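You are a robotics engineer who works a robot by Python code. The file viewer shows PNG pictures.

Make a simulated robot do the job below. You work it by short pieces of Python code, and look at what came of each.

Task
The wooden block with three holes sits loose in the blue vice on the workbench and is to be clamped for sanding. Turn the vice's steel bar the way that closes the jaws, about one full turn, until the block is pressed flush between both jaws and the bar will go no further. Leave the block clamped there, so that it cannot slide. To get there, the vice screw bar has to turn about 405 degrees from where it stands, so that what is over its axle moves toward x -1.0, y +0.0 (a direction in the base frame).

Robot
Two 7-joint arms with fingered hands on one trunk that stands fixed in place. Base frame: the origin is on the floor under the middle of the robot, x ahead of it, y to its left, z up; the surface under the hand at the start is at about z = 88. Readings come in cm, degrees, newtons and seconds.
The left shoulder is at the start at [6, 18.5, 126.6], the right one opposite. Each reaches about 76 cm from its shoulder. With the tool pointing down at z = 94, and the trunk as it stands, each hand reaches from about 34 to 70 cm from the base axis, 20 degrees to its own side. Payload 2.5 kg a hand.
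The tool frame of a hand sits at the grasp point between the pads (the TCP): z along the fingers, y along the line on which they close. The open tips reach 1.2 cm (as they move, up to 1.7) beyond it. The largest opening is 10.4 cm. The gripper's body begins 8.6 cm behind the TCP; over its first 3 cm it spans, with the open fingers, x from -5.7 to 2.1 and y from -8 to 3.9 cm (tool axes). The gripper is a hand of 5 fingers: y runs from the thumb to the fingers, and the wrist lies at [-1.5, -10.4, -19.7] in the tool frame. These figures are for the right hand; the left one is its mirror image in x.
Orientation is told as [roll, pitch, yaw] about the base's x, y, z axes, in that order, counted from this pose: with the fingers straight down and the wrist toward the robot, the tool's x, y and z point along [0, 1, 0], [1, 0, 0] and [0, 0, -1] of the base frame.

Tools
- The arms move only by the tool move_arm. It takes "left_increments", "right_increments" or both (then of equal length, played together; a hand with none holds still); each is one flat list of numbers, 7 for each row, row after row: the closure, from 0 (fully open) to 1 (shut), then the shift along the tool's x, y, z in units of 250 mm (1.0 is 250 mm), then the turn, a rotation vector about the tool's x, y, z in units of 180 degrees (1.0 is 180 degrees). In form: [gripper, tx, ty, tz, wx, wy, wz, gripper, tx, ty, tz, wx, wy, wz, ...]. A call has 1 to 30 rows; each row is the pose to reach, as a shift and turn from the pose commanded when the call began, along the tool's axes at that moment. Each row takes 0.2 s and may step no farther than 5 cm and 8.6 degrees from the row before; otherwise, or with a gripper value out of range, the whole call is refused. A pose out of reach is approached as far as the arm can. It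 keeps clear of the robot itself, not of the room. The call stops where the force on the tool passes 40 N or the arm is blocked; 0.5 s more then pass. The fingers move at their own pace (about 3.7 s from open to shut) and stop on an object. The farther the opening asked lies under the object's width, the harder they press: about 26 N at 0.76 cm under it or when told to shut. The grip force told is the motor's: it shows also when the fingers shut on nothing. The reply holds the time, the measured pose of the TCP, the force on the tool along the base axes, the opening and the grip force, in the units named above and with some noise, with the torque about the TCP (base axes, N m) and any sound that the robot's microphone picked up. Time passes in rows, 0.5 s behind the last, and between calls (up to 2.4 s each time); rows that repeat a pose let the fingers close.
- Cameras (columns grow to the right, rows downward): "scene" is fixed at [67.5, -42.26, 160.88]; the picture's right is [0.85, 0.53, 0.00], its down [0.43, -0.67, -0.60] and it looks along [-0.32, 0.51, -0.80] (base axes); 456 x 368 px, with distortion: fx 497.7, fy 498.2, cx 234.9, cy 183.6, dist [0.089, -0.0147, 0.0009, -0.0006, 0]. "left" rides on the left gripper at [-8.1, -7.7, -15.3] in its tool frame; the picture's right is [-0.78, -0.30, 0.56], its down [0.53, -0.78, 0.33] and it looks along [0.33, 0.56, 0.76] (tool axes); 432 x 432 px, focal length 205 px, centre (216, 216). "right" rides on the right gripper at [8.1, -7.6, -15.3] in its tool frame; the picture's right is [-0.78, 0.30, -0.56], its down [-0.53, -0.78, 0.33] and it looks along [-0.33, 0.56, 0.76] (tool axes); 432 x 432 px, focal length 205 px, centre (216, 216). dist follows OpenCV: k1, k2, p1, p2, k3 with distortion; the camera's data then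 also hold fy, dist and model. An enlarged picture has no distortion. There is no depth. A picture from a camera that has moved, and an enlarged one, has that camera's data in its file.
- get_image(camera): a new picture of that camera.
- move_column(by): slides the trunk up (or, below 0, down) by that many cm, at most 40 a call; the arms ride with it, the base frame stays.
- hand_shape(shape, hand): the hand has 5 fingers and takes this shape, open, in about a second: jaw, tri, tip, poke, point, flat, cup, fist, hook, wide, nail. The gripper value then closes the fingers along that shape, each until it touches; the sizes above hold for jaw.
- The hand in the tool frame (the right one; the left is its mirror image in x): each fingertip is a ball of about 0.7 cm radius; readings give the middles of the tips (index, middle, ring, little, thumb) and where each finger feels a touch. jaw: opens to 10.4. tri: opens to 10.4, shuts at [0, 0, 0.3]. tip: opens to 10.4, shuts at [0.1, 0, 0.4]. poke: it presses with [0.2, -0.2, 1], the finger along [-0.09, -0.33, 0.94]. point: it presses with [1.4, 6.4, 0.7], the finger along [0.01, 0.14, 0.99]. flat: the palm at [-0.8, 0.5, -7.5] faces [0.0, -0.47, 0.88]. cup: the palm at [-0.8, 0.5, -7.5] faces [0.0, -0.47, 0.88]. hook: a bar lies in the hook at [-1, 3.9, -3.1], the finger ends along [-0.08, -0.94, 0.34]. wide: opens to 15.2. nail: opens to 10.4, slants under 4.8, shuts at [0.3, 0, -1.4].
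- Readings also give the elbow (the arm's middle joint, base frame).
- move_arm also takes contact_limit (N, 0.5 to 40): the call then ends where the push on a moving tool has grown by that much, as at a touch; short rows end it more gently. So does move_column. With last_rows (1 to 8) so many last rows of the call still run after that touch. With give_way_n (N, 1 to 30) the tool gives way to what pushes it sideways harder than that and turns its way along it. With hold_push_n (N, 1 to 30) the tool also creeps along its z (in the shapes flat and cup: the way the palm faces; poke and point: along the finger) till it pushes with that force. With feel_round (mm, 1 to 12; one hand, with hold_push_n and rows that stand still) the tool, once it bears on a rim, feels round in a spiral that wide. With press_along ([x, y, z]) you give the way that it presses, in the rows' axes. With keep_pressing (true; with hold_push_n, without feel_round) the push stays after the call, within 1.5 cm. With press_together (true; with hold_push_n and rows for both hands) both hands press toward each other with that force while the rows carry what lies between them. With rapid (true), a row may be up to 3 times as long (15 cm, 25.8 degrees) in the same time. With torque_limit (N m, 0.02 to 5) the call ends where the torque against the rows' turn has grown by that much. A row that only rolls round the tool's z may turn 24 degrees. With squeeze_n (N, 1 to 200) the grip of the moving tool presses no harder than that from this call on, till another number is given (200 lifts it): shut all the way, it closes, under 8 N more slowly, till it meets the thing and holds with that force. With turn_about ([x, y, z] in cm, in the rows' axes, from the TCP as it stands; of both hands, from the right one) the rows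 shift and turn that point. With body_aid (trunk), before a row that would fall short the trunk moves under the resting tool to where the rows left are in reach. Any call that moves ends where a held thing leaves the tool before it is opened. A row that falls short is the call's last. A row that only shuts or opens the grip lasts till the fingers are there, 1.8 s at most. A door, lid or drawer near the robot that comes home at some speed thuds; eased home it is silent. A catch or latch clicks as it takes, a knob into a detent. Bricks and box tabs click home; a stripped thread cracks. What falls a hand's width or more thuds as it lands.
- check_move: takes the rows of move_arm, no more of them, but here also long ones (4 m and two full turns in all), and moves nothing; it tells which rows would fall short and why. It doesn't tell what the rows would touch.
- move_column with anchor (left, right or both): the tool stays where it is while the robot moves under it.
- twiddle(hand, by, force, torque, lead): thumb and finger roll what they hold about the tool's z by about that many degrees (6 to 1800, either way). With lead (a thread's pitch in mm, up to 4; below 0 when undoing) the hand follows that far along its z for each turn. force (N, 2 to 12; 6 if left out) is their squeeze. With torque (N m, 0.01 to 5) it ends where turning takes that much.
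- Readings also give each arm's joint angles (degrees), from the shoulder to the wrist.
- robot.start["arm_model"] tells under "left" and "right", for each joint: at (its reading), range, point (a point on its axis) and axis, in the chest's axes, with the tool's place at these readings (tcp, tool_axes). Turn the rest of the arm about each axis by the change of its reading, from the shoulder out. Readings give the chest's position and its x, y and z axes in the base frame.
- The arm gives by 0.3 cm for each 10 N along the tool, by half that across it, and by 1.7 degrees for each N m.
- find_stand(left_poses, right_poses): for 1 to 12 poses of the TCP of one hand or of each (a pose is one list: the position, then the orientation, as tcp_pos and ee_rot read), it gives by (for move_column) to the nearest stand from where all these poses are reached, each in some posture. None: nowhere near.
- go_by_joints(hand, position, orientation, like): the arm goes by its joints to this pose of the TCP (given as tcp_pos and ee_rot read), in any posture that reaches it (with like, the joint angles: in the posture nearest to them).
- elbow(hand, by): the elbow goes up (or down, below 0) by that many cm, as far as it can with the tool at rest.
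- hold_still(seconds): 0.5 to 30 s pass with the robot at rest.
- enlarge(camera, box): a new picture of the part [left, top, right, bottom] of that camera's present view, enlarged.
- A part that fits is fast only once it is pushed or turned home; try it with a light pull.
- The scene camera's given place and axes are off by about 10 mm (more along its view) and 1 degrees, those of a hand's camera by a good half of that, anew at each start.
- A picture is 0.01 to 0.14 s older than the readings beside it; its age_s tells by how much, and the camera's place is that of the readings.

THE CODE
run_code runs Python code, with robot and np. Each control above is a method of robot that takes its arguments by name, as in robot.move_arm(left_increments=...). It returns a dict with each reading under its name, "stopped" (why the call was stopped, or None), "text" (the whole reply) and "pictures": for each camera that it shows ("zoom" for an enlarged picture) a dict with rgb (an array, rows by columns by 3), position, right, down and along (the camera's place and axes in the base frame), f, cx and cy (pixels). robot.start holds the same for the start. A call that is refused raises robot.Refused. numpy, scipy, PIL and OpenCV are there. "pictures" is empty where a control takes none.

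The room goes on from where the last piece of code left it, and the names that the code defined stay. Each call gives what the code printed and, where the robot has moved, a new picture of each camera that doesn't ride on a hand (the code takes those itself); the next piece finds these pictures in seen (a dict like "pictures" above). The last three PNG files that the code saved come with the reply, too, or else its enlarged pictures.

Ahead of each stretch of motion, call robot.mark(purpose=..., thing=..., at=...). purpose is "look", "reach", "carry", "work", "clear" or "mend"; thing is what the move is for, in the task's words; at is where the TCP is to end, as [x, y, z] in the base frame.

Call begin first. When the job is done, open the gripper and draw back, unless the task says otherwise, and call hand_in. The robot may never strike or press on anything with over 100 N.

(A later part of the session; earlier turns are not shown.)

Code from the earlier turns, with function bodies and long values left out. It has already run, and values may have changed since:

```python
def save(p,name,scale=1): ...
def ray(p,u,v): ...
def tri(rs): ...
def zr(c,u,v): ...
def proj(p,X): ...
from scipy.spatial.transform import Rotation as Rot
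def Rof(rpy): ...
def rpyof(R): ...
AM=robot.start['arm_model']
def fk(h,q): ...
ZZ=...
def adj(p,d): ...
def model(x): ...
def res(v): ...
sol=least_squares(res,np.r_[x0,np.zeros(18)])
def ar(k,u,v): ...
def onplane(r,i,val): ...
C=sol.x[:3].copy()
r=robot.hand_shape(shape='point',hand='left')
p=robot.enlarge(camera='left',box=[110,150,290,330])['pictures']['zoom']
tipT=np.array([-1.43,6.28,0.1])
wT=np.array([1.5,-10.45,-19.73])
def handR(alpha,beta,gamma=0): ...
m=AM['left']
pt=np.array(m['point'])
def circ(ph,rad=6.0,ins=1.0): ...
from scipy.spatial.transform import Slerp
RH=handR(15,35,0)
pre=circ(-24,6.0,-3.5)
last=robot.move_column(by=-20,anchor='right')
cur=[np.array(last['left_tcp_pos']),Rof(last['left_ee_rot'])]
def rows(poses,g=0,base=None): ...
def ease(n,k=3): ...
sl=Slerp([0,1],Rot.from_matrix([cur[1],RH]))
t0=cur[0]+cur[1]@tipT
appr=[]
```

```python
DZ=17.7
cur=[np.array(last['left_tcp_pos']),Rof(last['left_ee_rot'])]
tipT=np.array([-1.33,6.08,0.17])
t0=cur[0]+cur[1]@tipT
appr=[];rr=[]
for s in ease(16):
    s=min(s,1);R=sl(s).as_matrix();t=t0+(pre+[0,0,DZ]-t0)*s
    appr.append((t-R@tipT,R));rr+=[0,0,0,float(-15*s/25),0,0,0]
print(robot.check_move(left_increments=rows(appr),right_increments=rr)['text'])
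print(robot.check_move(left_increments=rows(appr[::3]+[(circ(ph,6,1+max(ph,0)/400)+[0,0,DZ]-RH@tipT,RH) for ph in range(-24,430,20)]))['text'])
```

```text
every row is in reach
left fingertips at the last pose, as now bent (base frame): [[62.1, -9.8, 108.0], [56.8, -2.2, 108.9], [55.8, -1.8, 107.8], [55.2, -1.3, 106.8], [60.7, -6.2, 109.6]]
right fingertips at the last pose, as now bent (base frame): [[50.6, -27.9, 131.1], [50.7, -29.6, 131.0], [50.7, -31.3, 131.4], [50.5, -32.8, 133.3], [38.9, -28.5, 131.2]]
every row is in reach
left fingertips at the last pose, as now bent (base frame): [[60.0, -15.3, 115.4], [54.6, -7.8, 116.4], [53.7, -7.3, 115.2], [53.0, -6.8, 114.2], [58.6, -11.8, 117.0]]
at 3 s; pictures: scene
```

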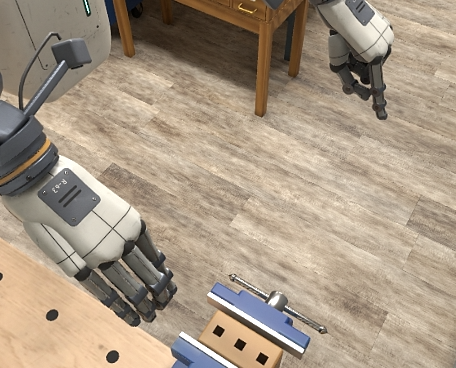

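```python
robot.mark(purpose='reach',thing="vice's steel bar",at=[float(v) for v in pre-RH@tipT])
last=robot.move_arm(left_increments=rows(appr),right_increments=rr);print(last['text'])
cur=[appr[-1][0].copy(),RH]
ZZ['l5']=robot.get_image(camera='left')['pictures']['left'];save(ZZ['l5'],'a.png',2)
ok=last['stopped'] is None and last['right_tcp_pos'][2]>130 and np.linalg.norm(np.array(last['left_tcp_pos'])-cur[0])<0.7
if ok:
    last=robot.move_column(by=-DZ);print(last['text']);cur[0]=cur[0]-[0,0,DZ]
    ZZ['s6']=robot.enlarge(camera='scene',box=[220,240,370,368])['pictures']['zoom'];save(ZZ['s6'],'b.png',2)
    ZZ['r6']=robot.enlarge(camera='right',box=[45,115,165,235])['pictures']['zoom'];save(ZZ['r6'],'c.png',2)
```

```text
t: 6.2
left_tcp_pos: [56.73, -7.93, 110.29]
left_ee_rot: [-100.2, 33.7, -18.0]
left_force: [0.3, 0.0, -0.6]
left_moment: [-0.01, 0.03, 0.01]
left_finger_gap: 0.01
left_grip_force: 0.1
left_shape: point
left_fingertips: [[-1.3, 6.01, 0.18], [0.99, -0.64, -5.79], [2.49, -0.88, -6.27], [3.68, -1.01, -6.73], [-1.85, 3.03, -2.75]]
left_joint angles: [46.7, 5.4, -21.2, 61.5, 86.0, -61.1, 57.5]
left_elbow: [27.05, 20.19, 107.21]
right_tcp_pos: [44.73, -28.42, 131.48]
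right_ee_rot: [0.1, 0.0, 0.1]
right_force: [0.2, 0.1, 0.6]
right_moment: [-0.01, -0.01, -0.02]
right_finger_gap: 10.37
right_grip_force: 0.1
right_shape: jaw
right_fingertips: [[0.51, 5.73, 0.35], [-1.06, 5.87, 0.44], [-2.76, 5.9, 0.03], [-4.36, 5.74, -1.89], [-0.03, -5.95, 0.19]]
right_joint angles: [-15.3, 127.8, 43.5, 88.9, 113.1, -76.4, 24.7]
right_elbow: [12.08, -38.82, 141.11]
left joints allow a turn about the tool's z of: [60.0, -40.0]
right joints allow a turn about the tool's z of: [0.0, -80.0]
trunk travel left (down, up): [-63.8, 30.2]
chest position: [0.05, 0.05, 124.41]
chest axes: [[1.0, 0.0, 0.0], [0.0, 1.0, 0.0001], [0.0, -0.0001, 1.0]]
t: 8.9
left_tcp_pos: [56.73, -7.91, 92.52]
left_ee_rot: [-100.1, 33.7, -17.9]
left_force: [0.6, -0.7, -0.2]
left_moment: [-0.05, -0.02, 0.03]
left_finger_gap: 0.01
left_grip_force: 0.0
left_shape: point
left_fingertips: [[-1.3, 6.01, 0.18], [0.99, -0.64, -5.79], [2.49, -0.88, -6.27], [3.68, -1.01, -6.73], [-1.85, 3.03, -2.75]]
left_joint angles: [46.9, 5.8, -21.9, 61.7, 86.6, -60.7, 57.8]
left_elbow: [26.87, 20.52, 89.46]
right_tcp_pos: [44.91, -28.54, 113.81]
right_ee_rot: [0.1, 0.0, 0.1]
right_force: [0.0, -0.2, -0.7]
right_moment: [-0.02, -0.02, 0.0]
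right_finger_gap: 10.37
right_grip_force: 0.1
right_shape: jaw
right_fingertips: [[0.51, 5.73, 0.35], [-1.06, 5.87, 0.44], [-2.76, 5.9, 0.03], [-4.36, 5.74, -1.89], [-0.03, -5.95, 0.19]]
right_joint angles: [-15.3, 127.9, 43.5, 88.8, 113.1, -76.4, 24.6]
right_elbow: [11.96, -38.98, 123.34]
trunk travel left (down, up): [-46.1, 47.9]
chest position: [0.02, -0.09, 106.68]
chest axes: [[1.0, 0.0, 0.0], [0.0, 1.0, 0.0], [0.0, 0.0, 1.0]]
at 9 s; pictures: scene, a.png, b.png, c.png
```

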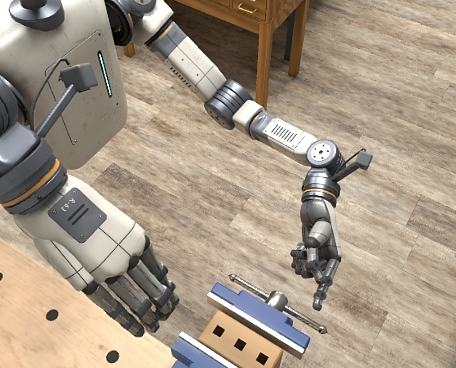

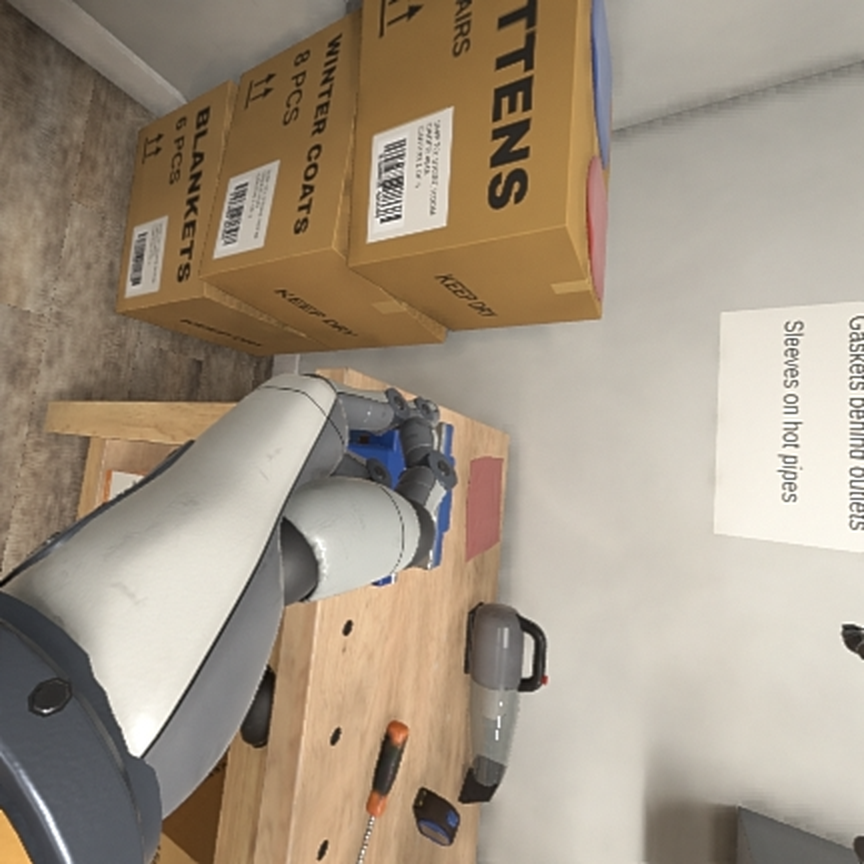

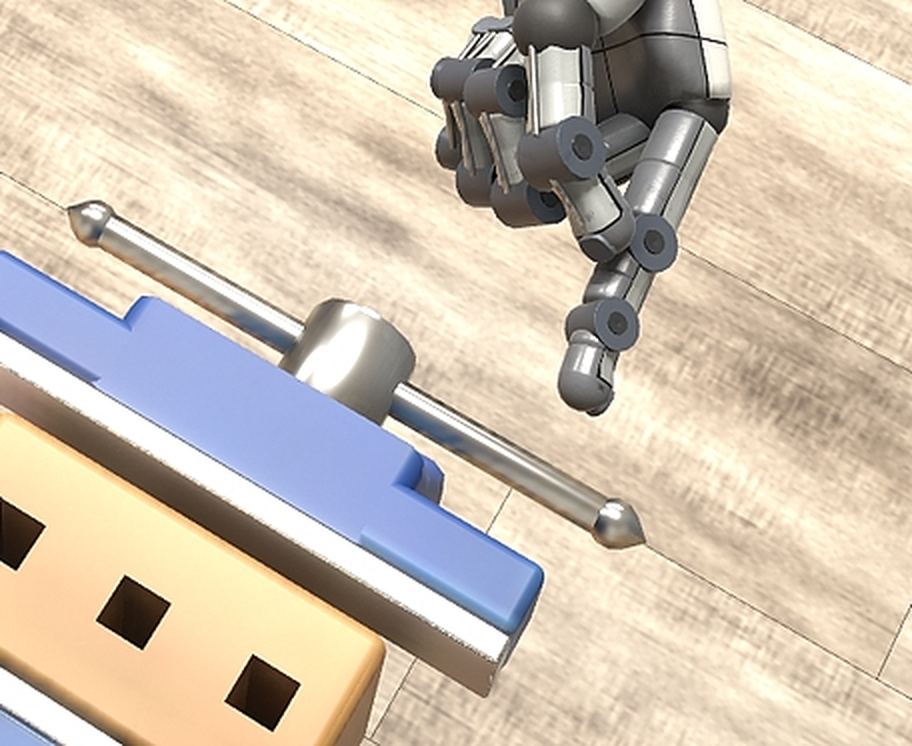

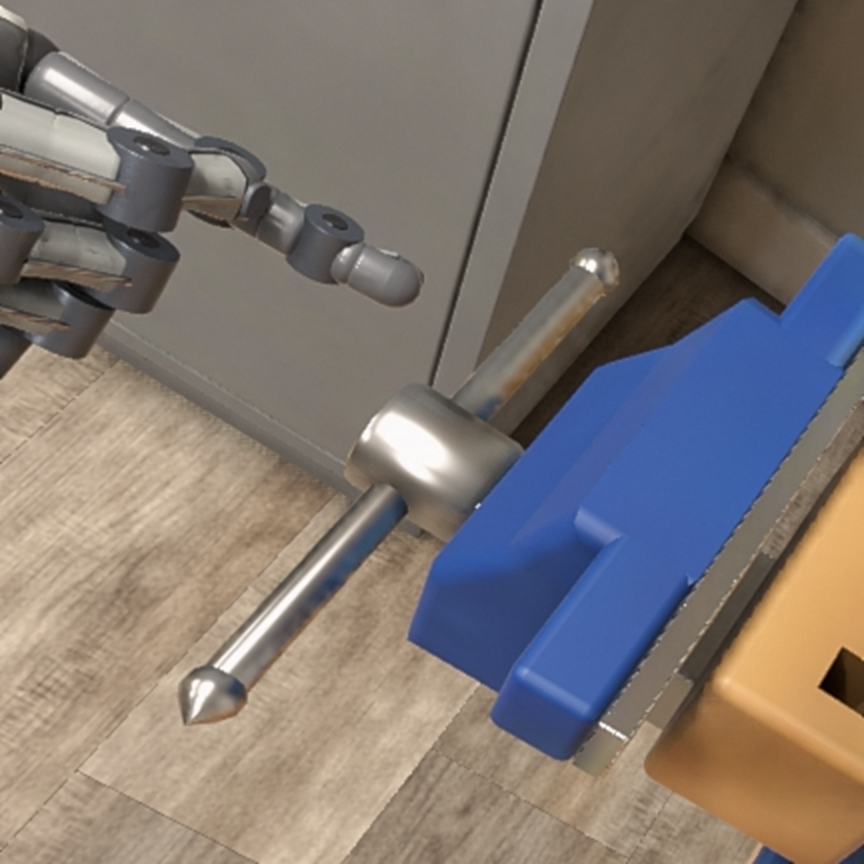

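```python
def tipnow(r): return np.array(r['left_tcp_pos'])+Rof(r['left_ee_rot'])@np.array(r['left_fingertips'][0])
tm=tipnow(last)
tv,e=tri([ar('s6',584,384),ar('r6',396,281)]);print('tip read',tm,'seen',tv,e)
a,e=tri([ar('s6',93,223),ar('r6',213,694)]);print(a,e)
b,e=tri([ar('s6',617,524),ar('r6',594,272)]);print(b,e)
print('centre',(a+b)/2,'in finger terms',(a+b)/2+tm-tv)
print('DIP',tri([ar('s6',617,323),ar('r6',336,222)])[0]-tv,'PIP side',)
print('thumb IP',tri([ar('s6',581,147),ar('r6',152,148)])[0]-tv)
ZZ['l6']=robot.enlarge(camera='left',box=[170,160,310,300])['pictures']['zoom'];save(ZZ['l6'],'a.png',2)
for X in(a,b,tm,C+[7.04,-7.3,7.86]):print(proj(ZZ['l6'],X)*2)
```

```text
tip read [62.2  -9.62 90.28] seen [61.8  -9.44 90.57] [0.07, 0.07]
[ 49.16 -13.14  92.6 ] [0.06, 0.06]
[ 64.23 -13.21  92.63] [0.06, 0.06]
centre [ 56.69 -13.18  92.62] in finger terms [ 57.09 -13.36  92.32]
DIP [0.04 1.69 0.67] PIP side
thumb IP [-2.71  4.42  3.19]
[369.24 989.63]
[442.78 159.96]
[228.98 227.57]
[923.55 257.92]
at 9 s; pictures: a.png
```

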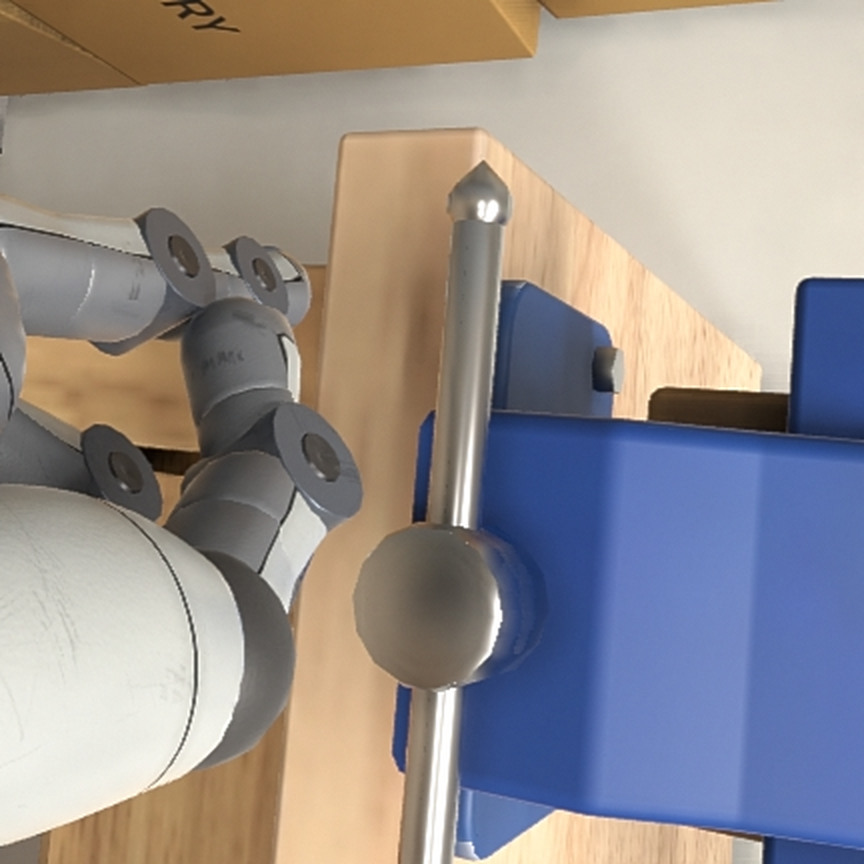

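```python
C=(a+b)/2+tm-tv;off=tm-tv
PITCH=0.9/405
def cp(ph,rad=6.0,ins=1.05): return (circ(ph,rad,ins+PITCH*np.clip(ph+11.5,0,405))-RH@tipT,RH)
def go(path,**k):
    global last,cur
    last=robot.move_arm(left_increments=rows(path),**k)
    print('\n'.join(l for l in last['text'].split('\n') if not l.startswith(('right','chest axes','trunk'))))
    cur=[path[-1][0].copy(),path[-1][1]] if last['stopped'] is None else [np.array(last['left_tcp_pos']),Rof(last['left_ee_rot'])]
    d=tipnow(last)-C;print('stopped',last['stopped'],'| tip angle',np.degrees(np.arctan2(d[2],d[0])).round(1),'rad',np.hypot(d[0],d[2]).round(2),'dy',d[1].round(2),'err',np.array(last['left_tcp_pos'])-path[-1][0])
def look(n):
    ZZ['s'+n]=robot.enlarge(camera='scene',box=[190,240,350,368])['pictures']['zoom'];save(ZZ['s'+n],'a.png',2)
    ZZ['r'+n]=robot.enlarge(camera='right',box=[55,115,205,265])['pictures']['zoom'];save(ZZ['r'+n],'b.png',2)
robot.mark(purpose='work',thing="vice's steel bar",at=[float(v) for v in cp(80)[0]])
path=[cp(-24,6,i) for i in(-3,-2.5,-2,-1.5,-1,-.5,0)]+[cp(-23.5,6,.45),cp(-21.5,6,.85),cp(-17.5)]+[cp(ph) for ph in np.linspace(-13,80,20)]
go(path,contact_limit=15);look('7')
```

```text
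t: 15.7
left_tcp_pos: [52.63, -12.86, 100.39]
left_ee_rot: [-100.1, 33.6, -18.0]
left_force: [2.5, -0.4, 0.5]
left_moment: [0.0, -0.04, -0.04]
left_finger_gap: 9.61
left_grip_force: 0.1
left_shape: point
left_fingertips: [[-1.32, 6.23, 0.08], [0.99, -0.64, -5.79], [2.49, -0.88, -6.27], [3.68, -1.01, -6.73], [-1.85, 3.03, -2.75]]
left_touch: [[-1.02, 5.54, -0.66], -, -, -, -]
left_joint angles: [53.0, 11.9, -38.0, 80.9, 84.2, -50.5, 84.4]
left_elbow: [28.34, 23.33, 91.95]
left joints allow a turn about the tool's z of: [100.0, -60.0]
chest position: [0.03, -0.09, 106.65]
stopped None | tip angle 78.0 rad 5.84 dy -1.18 err [ 0.03  0.01 -0.09]
at 16 s; pictures: scene, a.png, b.png
```

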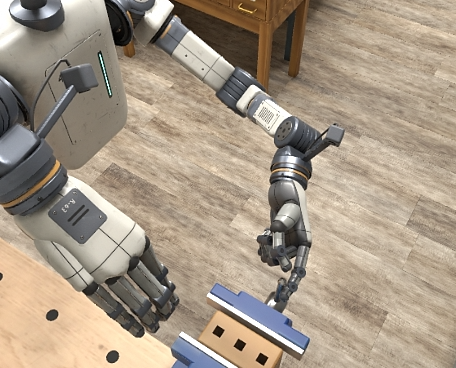

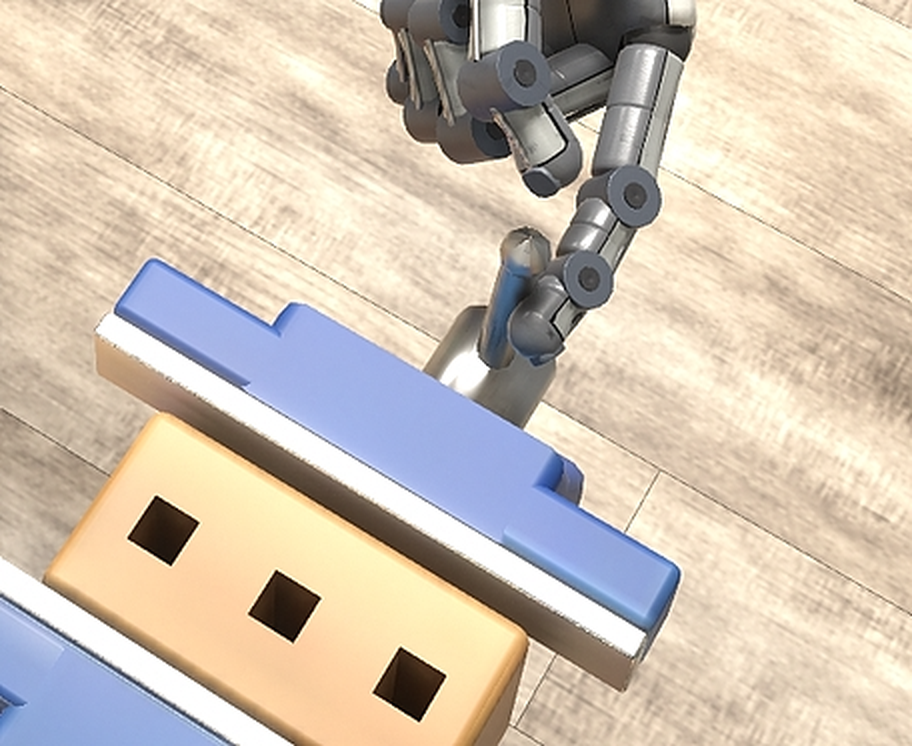

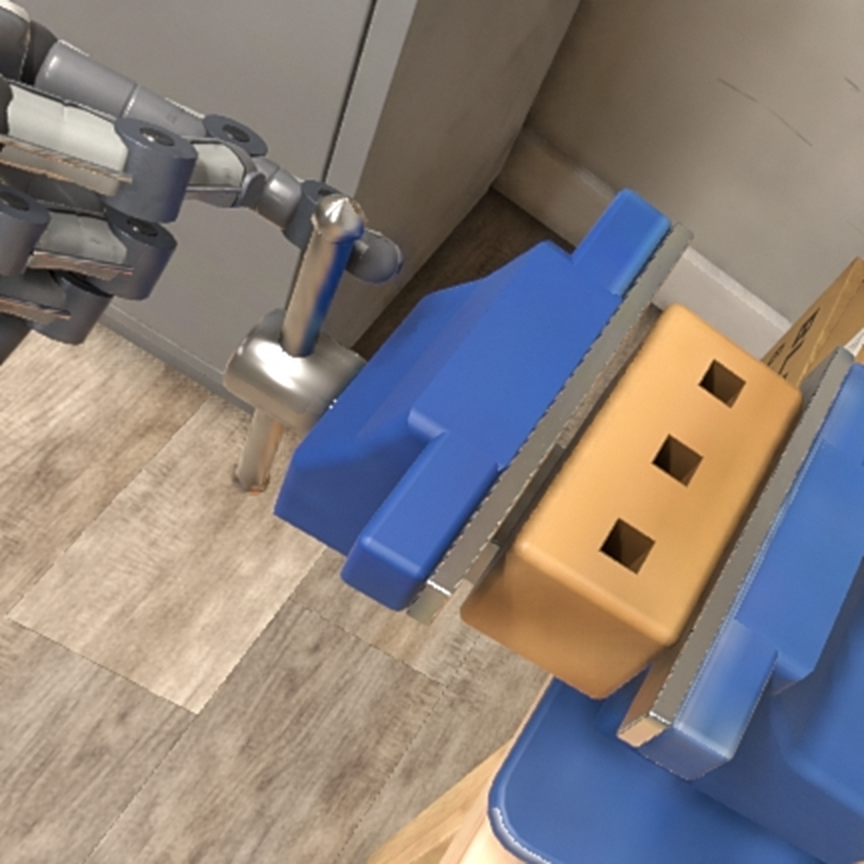

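```python
zt=sol.x[2]+sol.x[9]
print('jaw edge start',onplane(ar('s2',269,303),2,zt),onplane(ar('s2',810,628),2,zt))
print('jaw edge now',onplane(ar('s7',96,331),2,zt),onplane(ar('s7',636,657),2,zt))
print('fixed',onplane(ar('s2',125,504),2,zt))
print('top knob',tri([ar('s7',525,252),ar('r7',337,221)])[0]+off-C,'tip',tri([ar('s7',535,332),ar('r7',377,258)])[0]+off-C,tipnow(last)-C)
print('block',[onplane(ar('s7',*uv),2,zt-.3) for uv in[(162,410),(43,579),(528,632)]])
```

```text
jaw edge start [ 49.69 -20.48 100.62] [ 63.76 -20.56 100.62]
jaw edge now [ 49.67 -20.57 100.62] [ 63.74 -20.68 100.62]
fixed [ 49.63 -26.14 100.62]
top knob [ 0.36 -0.14  7.47] tip [ 1.29 -1.05  5.74] [ 1.21 -1.18  5.72]
block [array([ 51.94, -21.28, 100.32]), array([ 51.85, -25.95, 100.32]), array([ 61.47, -21.33, 100.32])]
at 16 s; pictures: none, as the robot has not moved
```

```python
PITCH=0.52/405
def cp(ph,rad=6.0,ins=1.15): return (circ(ph,rad,ins+PITCH*np.clip(ph+10,0,405))-RH@tipT,RH)
robot.mark(purpose='work',thing="vice's steel bar",at=[float(v) for v in cp(280)[0]])
path=[cp(80+200*s) for s in ease(21,2)]
go(path);look('8')
```

```text
t: 20.4
left_tcp_pos: [52.58, -13.18, 88.55]
left_ee_rot: [-100.1, 33.7, -18.1]
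left_force: [-2.3, 0.7, -1.6]
left_moment: [0.03, 0.06, 0.01]
left_finger_gap: 0.01
left_grip_force: 0.1
left_shape: point
left_fingertips: [[-1.42, 6.55, -0.1], [0.99, -0.64, -5.79], [2.49, -0.88, -6.27], [3.68, -1.01, -6.73], [-1.85, 3.03, -2.75]]
left_touch: [[-2.01, 6.74, -0.77], -, -, -, -]
left_joint angles: [41.7, 8.7, -38.1, 69.7, 91.7, -45.5, 60.7]
left_elbow: [25.17, 21.19, 87.64]
left joints allow a turn about the tool's z of: [70.0, -60.0]
chest position: [0.01, -0.09, 106.65]
stopped None | tip angle -76.5 rad 6.43 dy -1.42 err [-0.02 -0.04 -0.11]
at 20 s; pictures: scene, a.png, b.png
```

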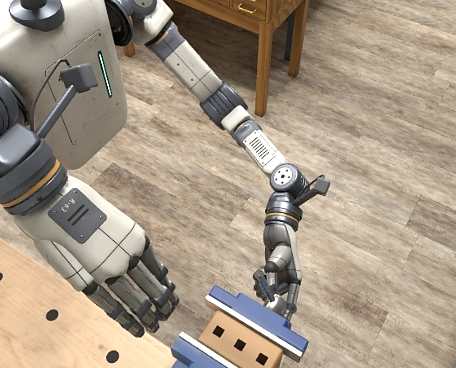

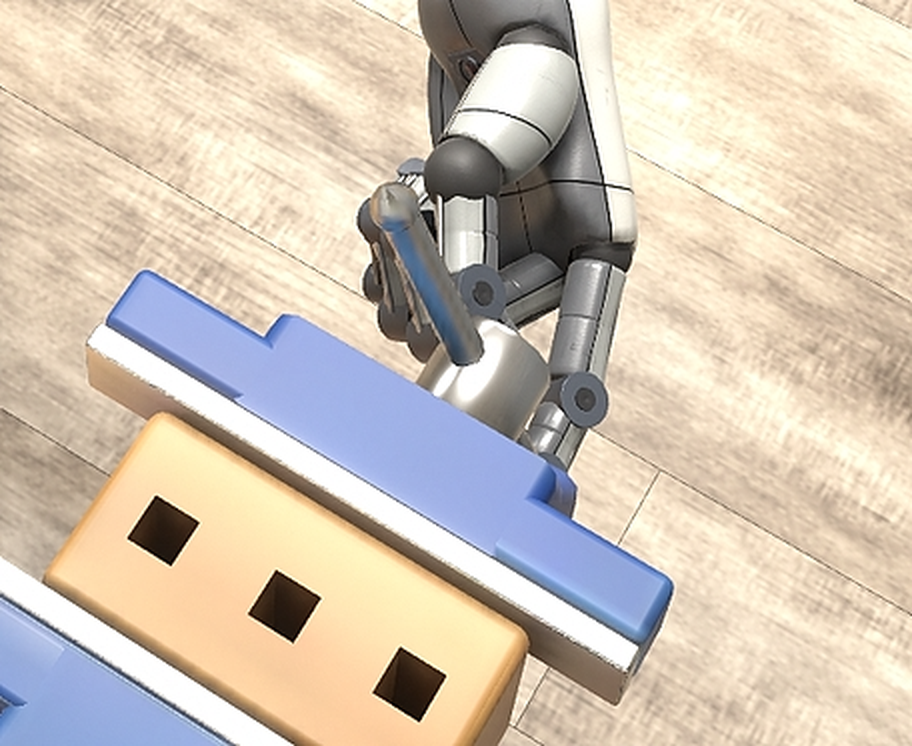

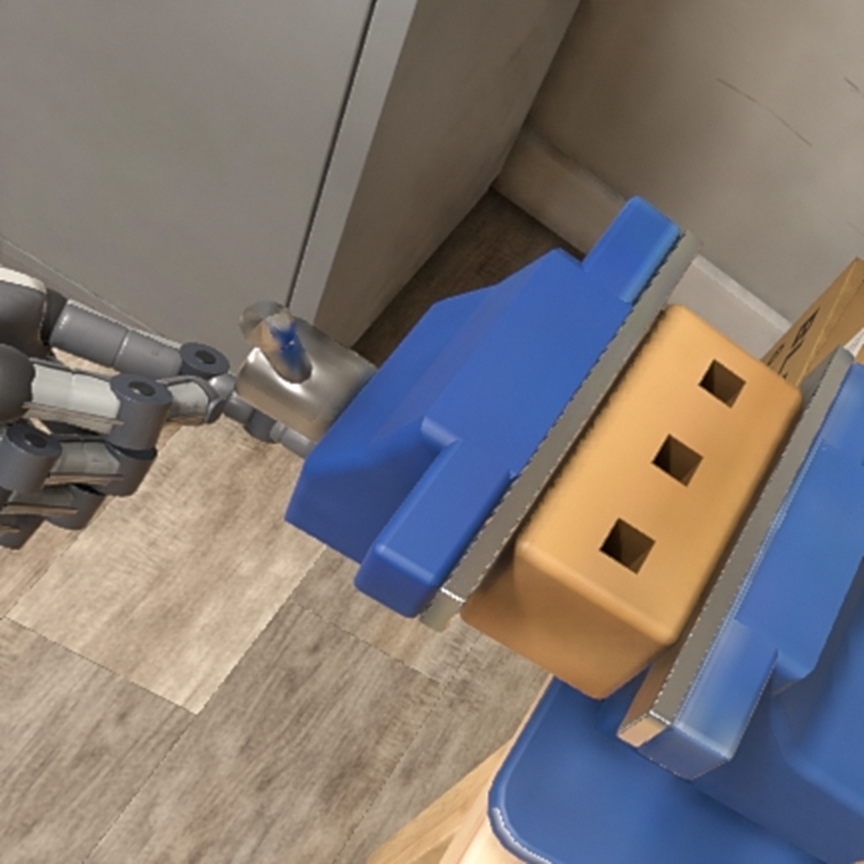

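```python
k=tri([ar('s8',393,208),ar('r8',266,326)])[0]+off-C;print(k,np.degrees(np.arctan2(k[2],k[0]))+180)
print('jaw edge now',onplane(ar('s8',87,343),2,zt),onplane(ar('s8',628,669),2,zt))
robot.mark(purpose='work',thing="vice's steel bar",at=[float(v) for v in cp(400)[0]])
path=[cp(ph,6.0-0.2*min(1,(ph-280)/20)) for ph in np.linspace(284.6,404,27)]
go(path,contact_limit=12);look('9')
```

```text
[-3.01 -0.48  6.82] 293.84473884742624
jaw edge now [ 49.66 -20.93 100.62] [ 63.71 -21.   100.62]
t: 26.0
left_tcp_pos: [56.86, -13.32, 96.43]
left_ee_rot: [-100.1, 36.3, -18.1]
left_force: [5.5, -2.4, -10.1]
left_moment: [0.08, 0.42, -0.07]
left_finger_gap: 0.01
left_grip_force: 0.1
left_shape: point
left_fingertips: [[-1.48, 6.66, -0.19], [0.99, -0.64, -5.79], [2.49, -0.88, -6.27], [3.68, -1.01, -6.73], [-1.85, 3.03, -2.75]]
left_touch: [[-1.74, 6.17, -0.66], -, -, -, -]
left_joint angles: [56.8, 6.7, -38.8, 61.1, 92.9, -50.9, 69.4]
left_elbow: [29.22, 20.26, 92.98]
left joints allow a turn about the tool's z of: [70.0, -40.0]
chest position: [0.19, -0.05, 106.58]
stopped in row 26 (left hand): the force on the tool changed by as much as was asked; the commanded pose now lies on the row's line, as far along as the tool got
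stopped stopped in row 26 (left hand): the force on the tool changed by as much as was asked; the commanded pose now lies on the row's line, as far along as the tool got | tip angle 12.8 rad 5.96 dy -1.47 err [ 1.13 -0.03 -2.17]
at 26 s; pictures: scene, a.png, b.png
```

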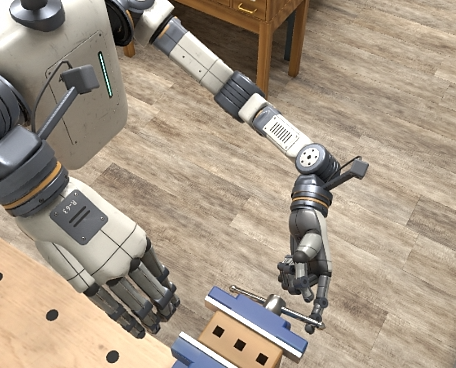

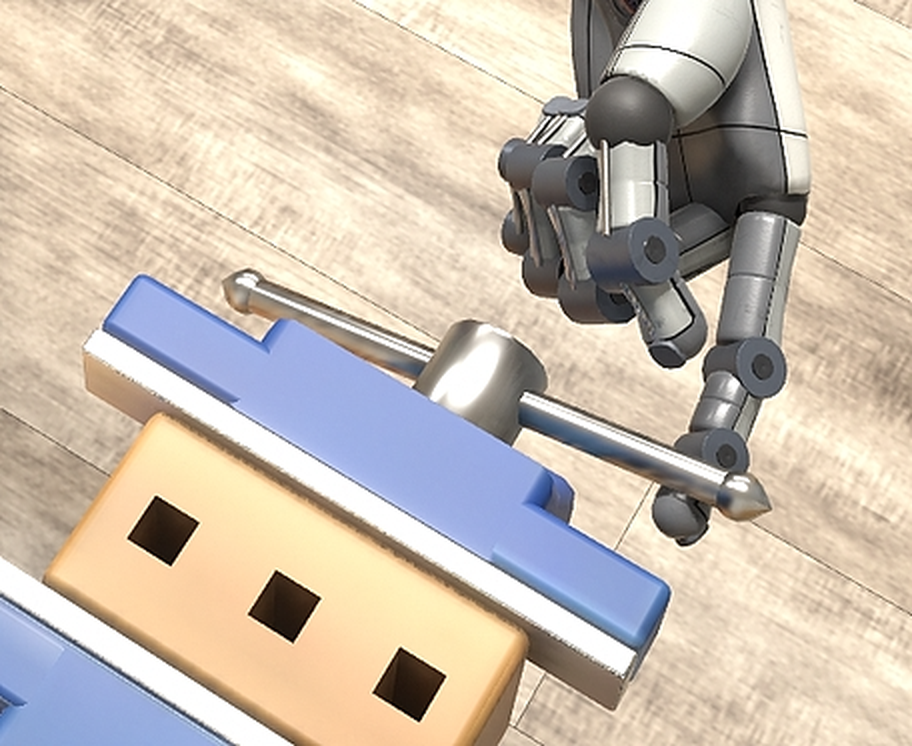

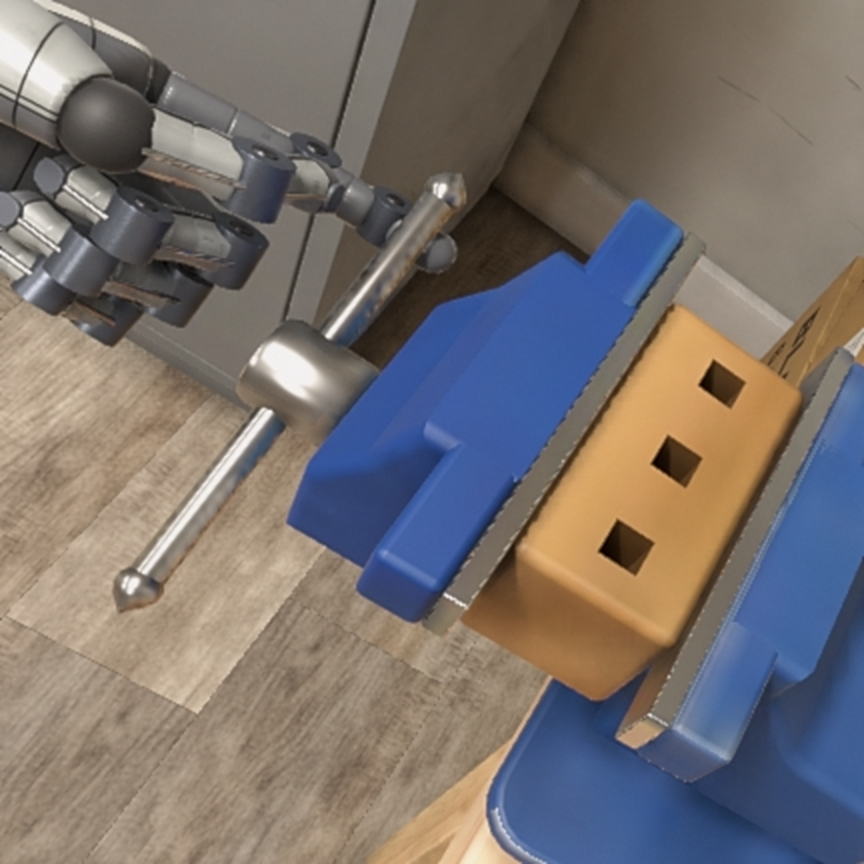

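```python
ka=tri([ar('s9',243,291),ar('r9',138,586)])[0]+off;kb=tri([ar('s9',743,496),ar('r9',446,193)])[0]+off
print(ka,kb,(ka+kb)/2-C,360+np.degrees(np.arctan2((kb-ka)[2],(kb-ka)[0])))
print('jaw edge now',onplane(ar('s9',84,348),2,zt),onplane(ar('s9',625,674),2,zt))
r=robot.check_move(left_increments=[0]*7);print(r['text'],[k for k in r])
for ph in(385,390,394.8,399.4):print(ph,cp(ph,5.8)[0],cp(ph,5.8)[0]+RH@np.array(last['left_fingertips'][0]),cp(ph,5.8)[0]+RH@np.array(last['left_fingertips'][3]))
ZZ['l9']=robot.enlarge(camera='left',box=[150,150,290,290])['pictures']['zoom'];save(ZZ['l9'],'a.png',2)
p=robot.enlarge(camera='scene',box=[280,285,345,345])['pictures']['zoom'];save(p,'b.png',2)
```

```text
[ 49.94 -14.06  90.15] [ 64.24 -14.08  94.78] [-0.   -0.71  0.15] 377.9259667088344
jaw edge now [ 49.67 -21.07 100.62] [ 63.7  -21.13 100.62]
every row is in reach
left fingertips at the last pose, as now bent (base frame): [[62.8, -14.8, 94.2], [56.7, -7.5, 95.6], [55.8, -7.0, 94.4], [55.1, -6.5, 93.5], [60.7, -11.5, 96.1]] ['stopped', 'text', 'every row is in reach', 'left fingertips at the last pose, as now bent (base frame)', 'pictures']
385 [ 56.81 -13.28  97.02] [ 62.97 -14.82  94.52] [55.33 -6.52 93.57]
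390 [ 56.58 -13.28  97.47] [ 62.74 -14.82  94.97] [55.09 -6.52 94.02]
394.8 [ 56.32 -13.29  97.88] [ 62.48 -14.83  95.38] [54.83 -6.53 94.43]
399.4 [ 56.04 -13.29  98.25] [ 62.2  -14.83  95.75] [54.55 -6.53 94.8 ]
at 26 s; pictures: scene, a.png, b.png
```

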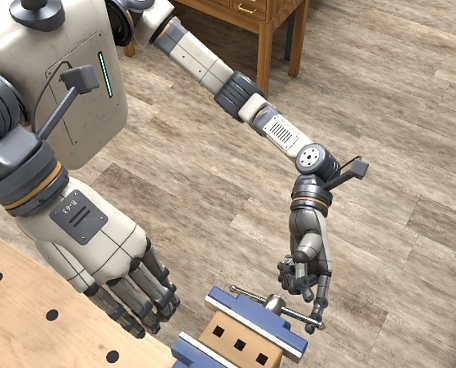

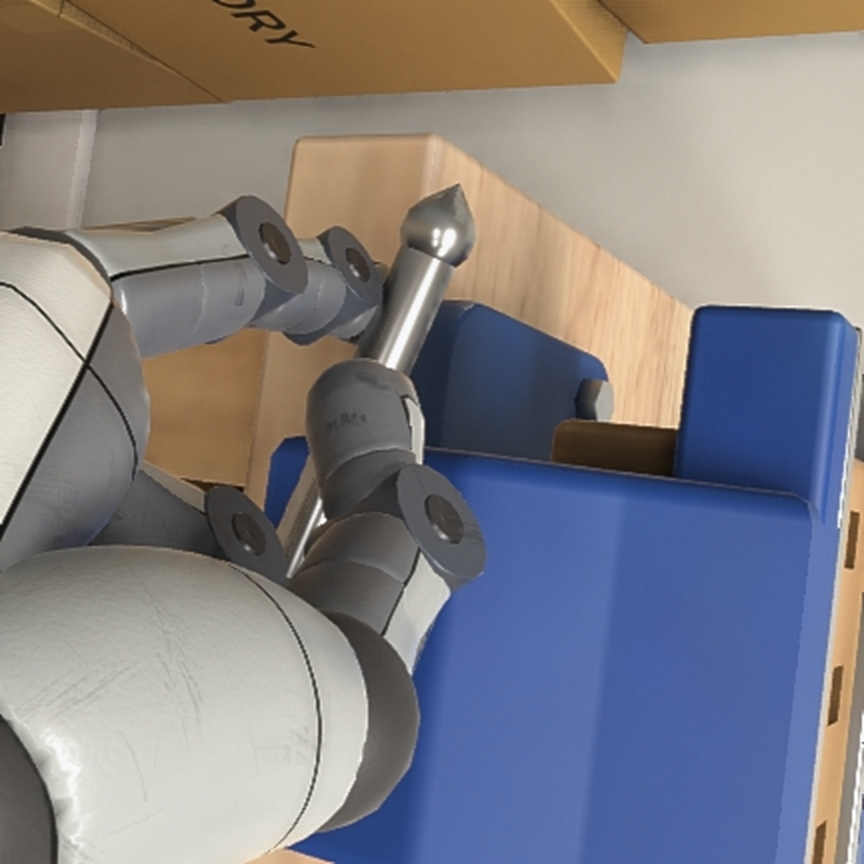

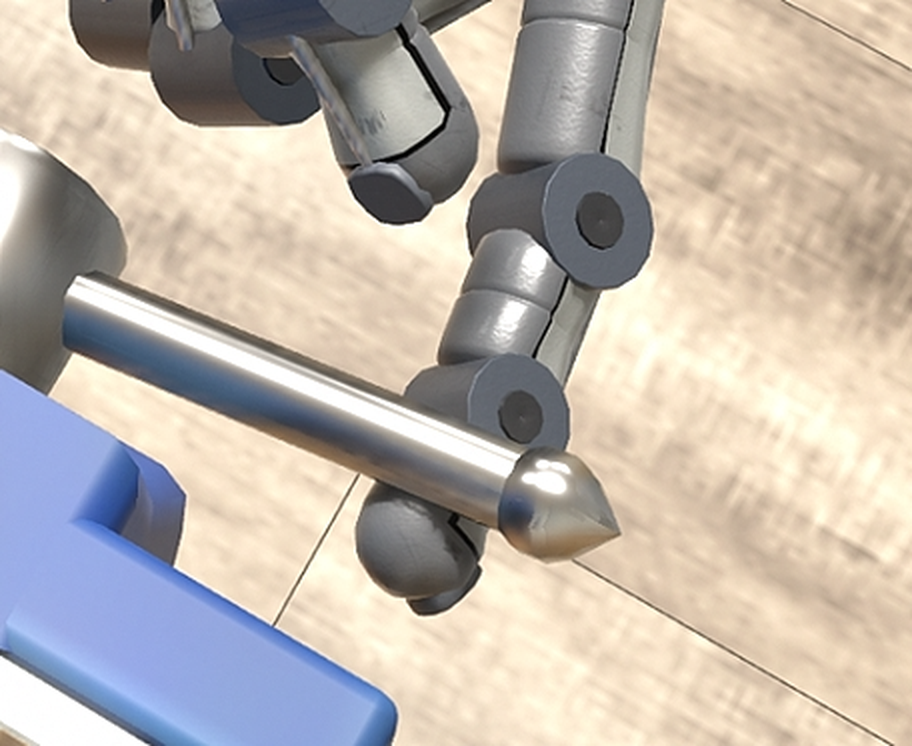

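```python
print('tip seen',tri([ar('s9',680,516),ar('r9',436,254)])[0]+off,tipnow(last))
F=np.array(r['left fingertips at the last pose, as now bent (base frame)']);T=np.array(last['left_fingertips'])
Rf=Rot.align_vectors(F-F.mean(0),T-T.mean(0))[0].as_matrix();print('cmd',F.mean(0)-Rf@T.mean(0),rpyof(Rf))
cur=[cp(385,5.8)[0],RH]
def arc(a0,a1,n,dy=0,rad=6.1):
    return [(cur[0]+circ(a0+(a1-a0)*s,rad,dy*s)-circ(a0,rad,0),cur[1]) for s in np.arange(1,n+1)/n]
path=arc(12,24,6,0.25)
robot.mark(purpose='work',thing="vice's steel bar",at=[float(v) for v in path[-1][0]])
go(path,contact_limit=12);look('10')
```

```text
tip seen [ 63.07 -14.78  93.36] [ 62.9  -14.82  93.63]
cmd [ 56.64 -13.34  96.75] [-98.94  34.62 -17.14]
t: 27.7
left_tcp_pos: [56.83, -13.46, 96.94]
left_ee_rot: [-99.9, 37.2, -17.6]
left_force: [10.2, -3.3, -17.5]
left_moment: [0.04, 0.65, -0.06]
left_finger_gap: 0.01
left_grip_force: 0.1
left_shape: point
left_fingertips: [[-1.27, 6.59, -0.23], [0.99, -0.64, -5.79], [2.49, -0.88, -6.27], [3.68, -1.01, -6.73], [-1.85, 3.03, -2.75]]
left_touch: [[-1.5, 6.12, -0.69], -, -, -, -]
left_joint angles: [57.5, 7.1, -39.4, 62.4, 91.7, -51.0, 72.6]
left_elbow: [29.47, 20.59, 93.37]
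left joints allow a turn about the tool's z of: [70.0, -40.0]
chest position: [0.22, -0.01, 106.63]
stopped None | tip angle 16.0 rad 5.8 dy -1.49 err [ 0.41  0.07 -1.3 ]
at 28 s; pictures: scene, a.png, b.png
```

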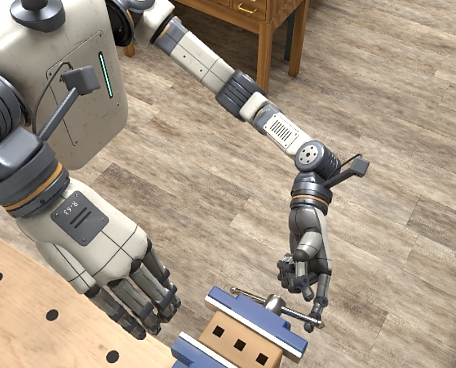

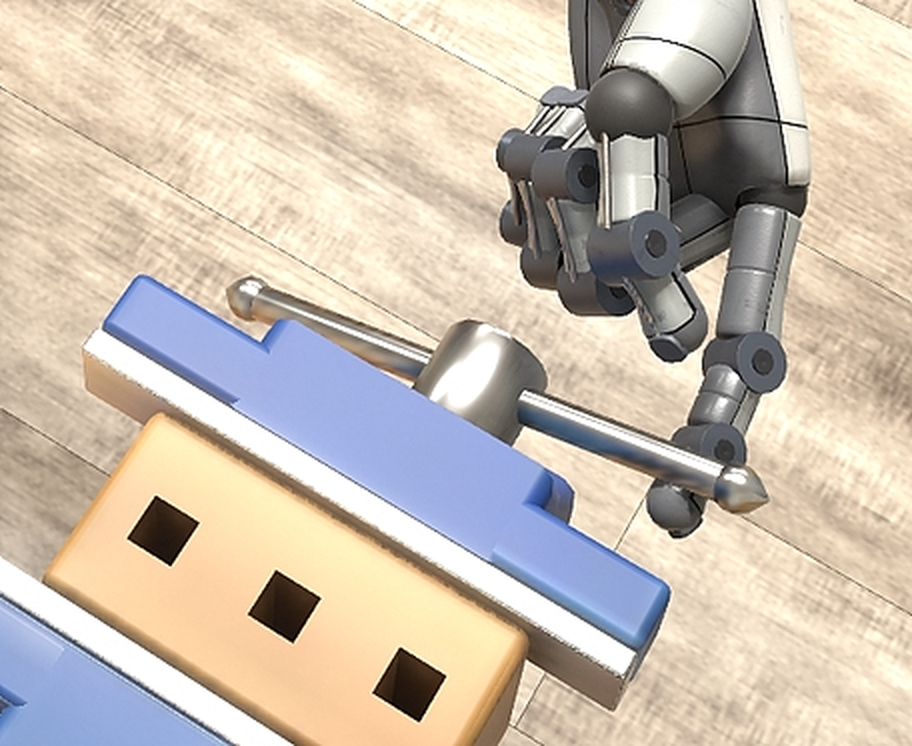

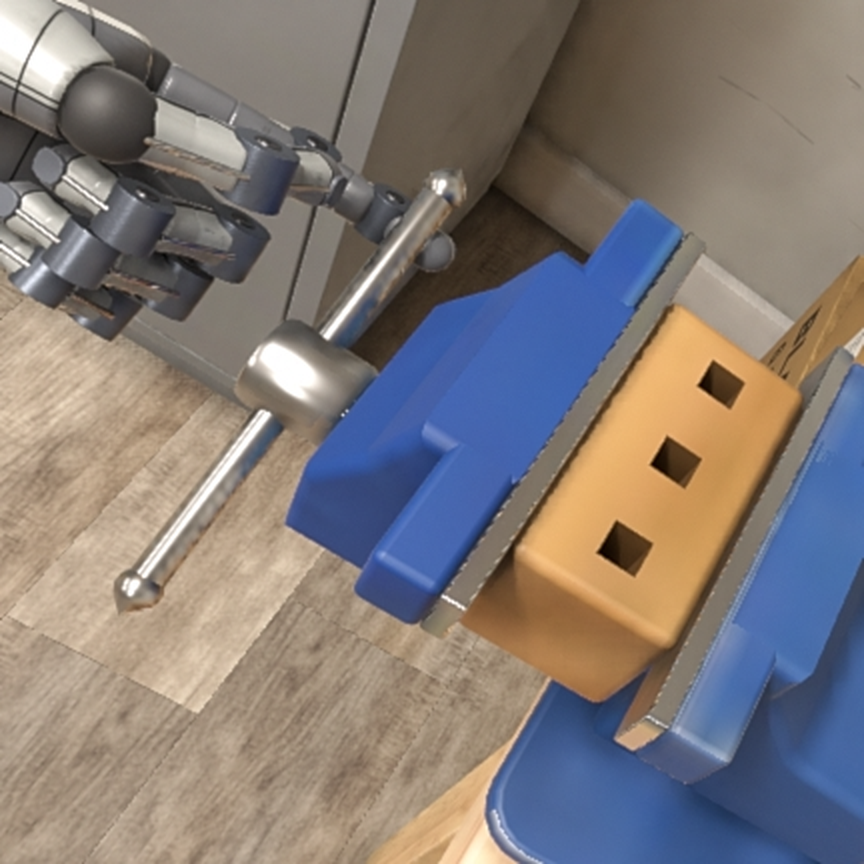

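```python
ka=tri([ar('s10',247,299),ar('r10',138,589)])[0]+off;kb=tri([ar('s10',741,489),ar('r10',445,190)])[0]+off
print(ka,kb,(ka+kb)/2-C,360+np.degrees(np.arctan2((kb-ka)[2],(kb-ka)[0])))
def sang(k,a,b,y):
    A=onplane(ar(k,*a),1,y+.04);B=onplane(ar(k,*b),1,y-.04);return np.degrees(np.arctan2((B-A)[2],(B-A)[0])).round(1),np.linalg.norm(B-A).round(2)
print(sang('s6',(93,223),(617,524),-13.19),sang('s9',(243,291),(743,496),-13.77),sang('s10',(247,299),(741,489),-13.77))
p=robot.enlarge(camera='scene',box=[170,285,260,368])['pictures']['zoom'];save(p,'a.png',2)
p=robot.enlarge(camera='right',box=[120,150,210,250])['pictures']['zoom'];save(p,'b.png',2)
p=robot.enlarge(camera='left',box=[170,160,340,330])['pictures']['zoom'];save(p,'c.png',2)
```

```text
[ 50.08 -14.1   89.86] [ 64.14 -14.14  95.16] [ 0.02 -0.76  0.19] 380.65699878802656
(np.float64(0.2), np.float64(15.03)) (np.float64(18.7), np.float64(15.17)) (np.float64(21.3), np.float64(15.18))
at 28 s; pictures: a.png, b.png, c.png
```

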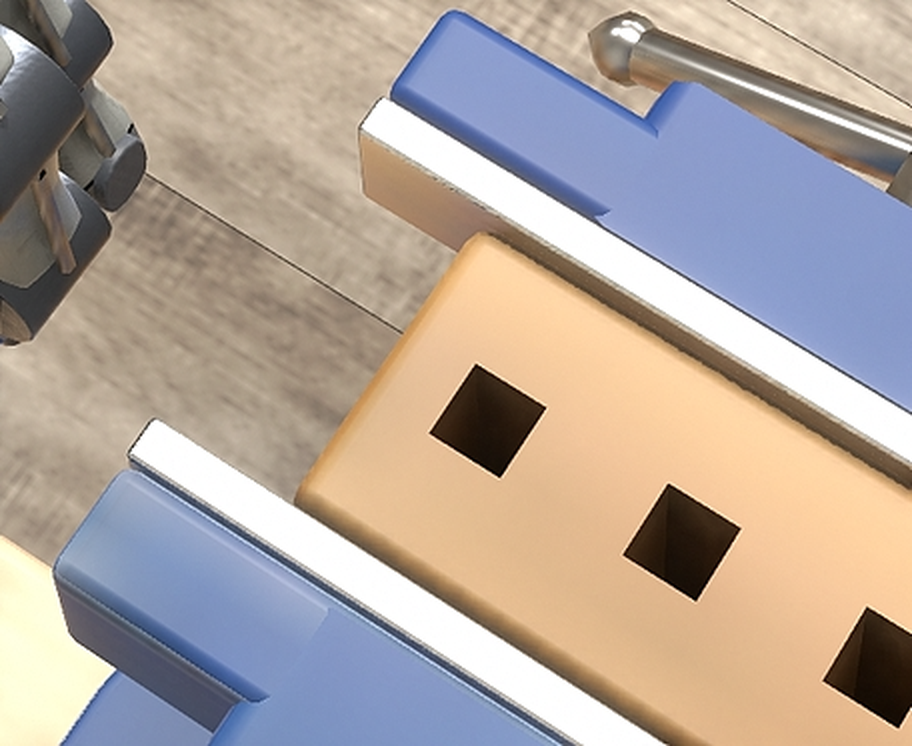

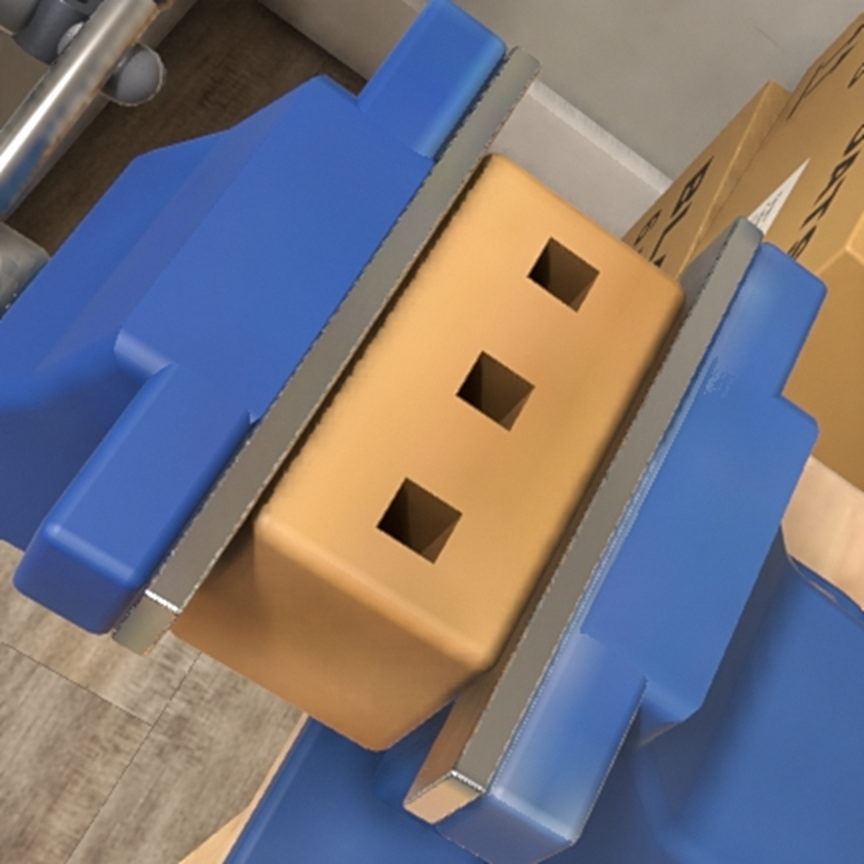

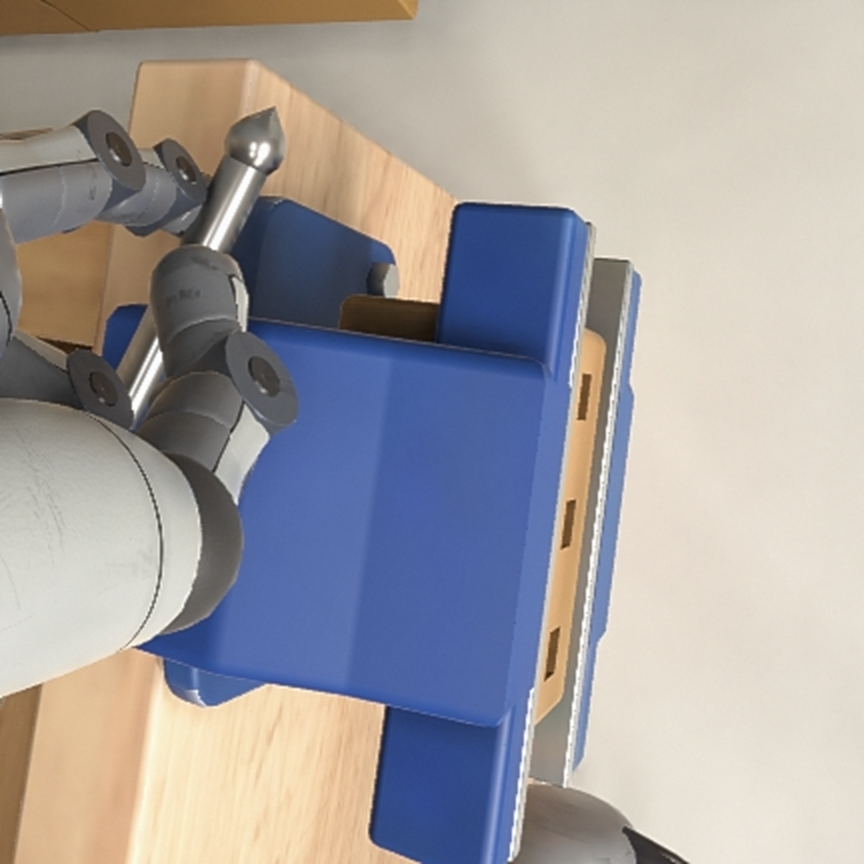

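```python
path=arc(10,26,7,0.15)
robot.mark(purpose='work',thing="vice's steel bar",at=[float(v) for v in path[-1][0]])
go(path,contact_limit=14);look('11')
```

```text
t: 29.4
left_tcp_pos: [56.67, -13.38, 97.58]
left_ee_rot: [-99.5, 38.7, -17.1]
left_force: [16.7, -2.3, -26.8]
left_moment: [0.14, 1.15, -0.06]
left_finger_gap: 0.01
left_grip_force: 0.0
left_shape: point
left_fingertips: [[-1.31, 6.82, -0.18], [0.99, -0.64, -5.79], [2.49, -0.88, -6.27], [3.68, -1.01, -6.73], [-1.85, 3.03, -2.75]]
left_touch: [[-1.47, 6.41, -0.68], -, -, -, -]
left_joint angles: [58.2, 8.0, -40.1, 64.9, 90.0, -51.6, 77.4]
left_elbow: [29.61, 20.87, 93.68]
left joints allow a turn about the tool's z of: [80.0, -40.0]
chest position: [0.4, -0.01, 106.71]
stopped None | tip angle 19.7 rad 5.88 dy -1.44 err [ 0.78  0.3  -2.27]
at 29 s; pictures: scene, a.png, b.png
```

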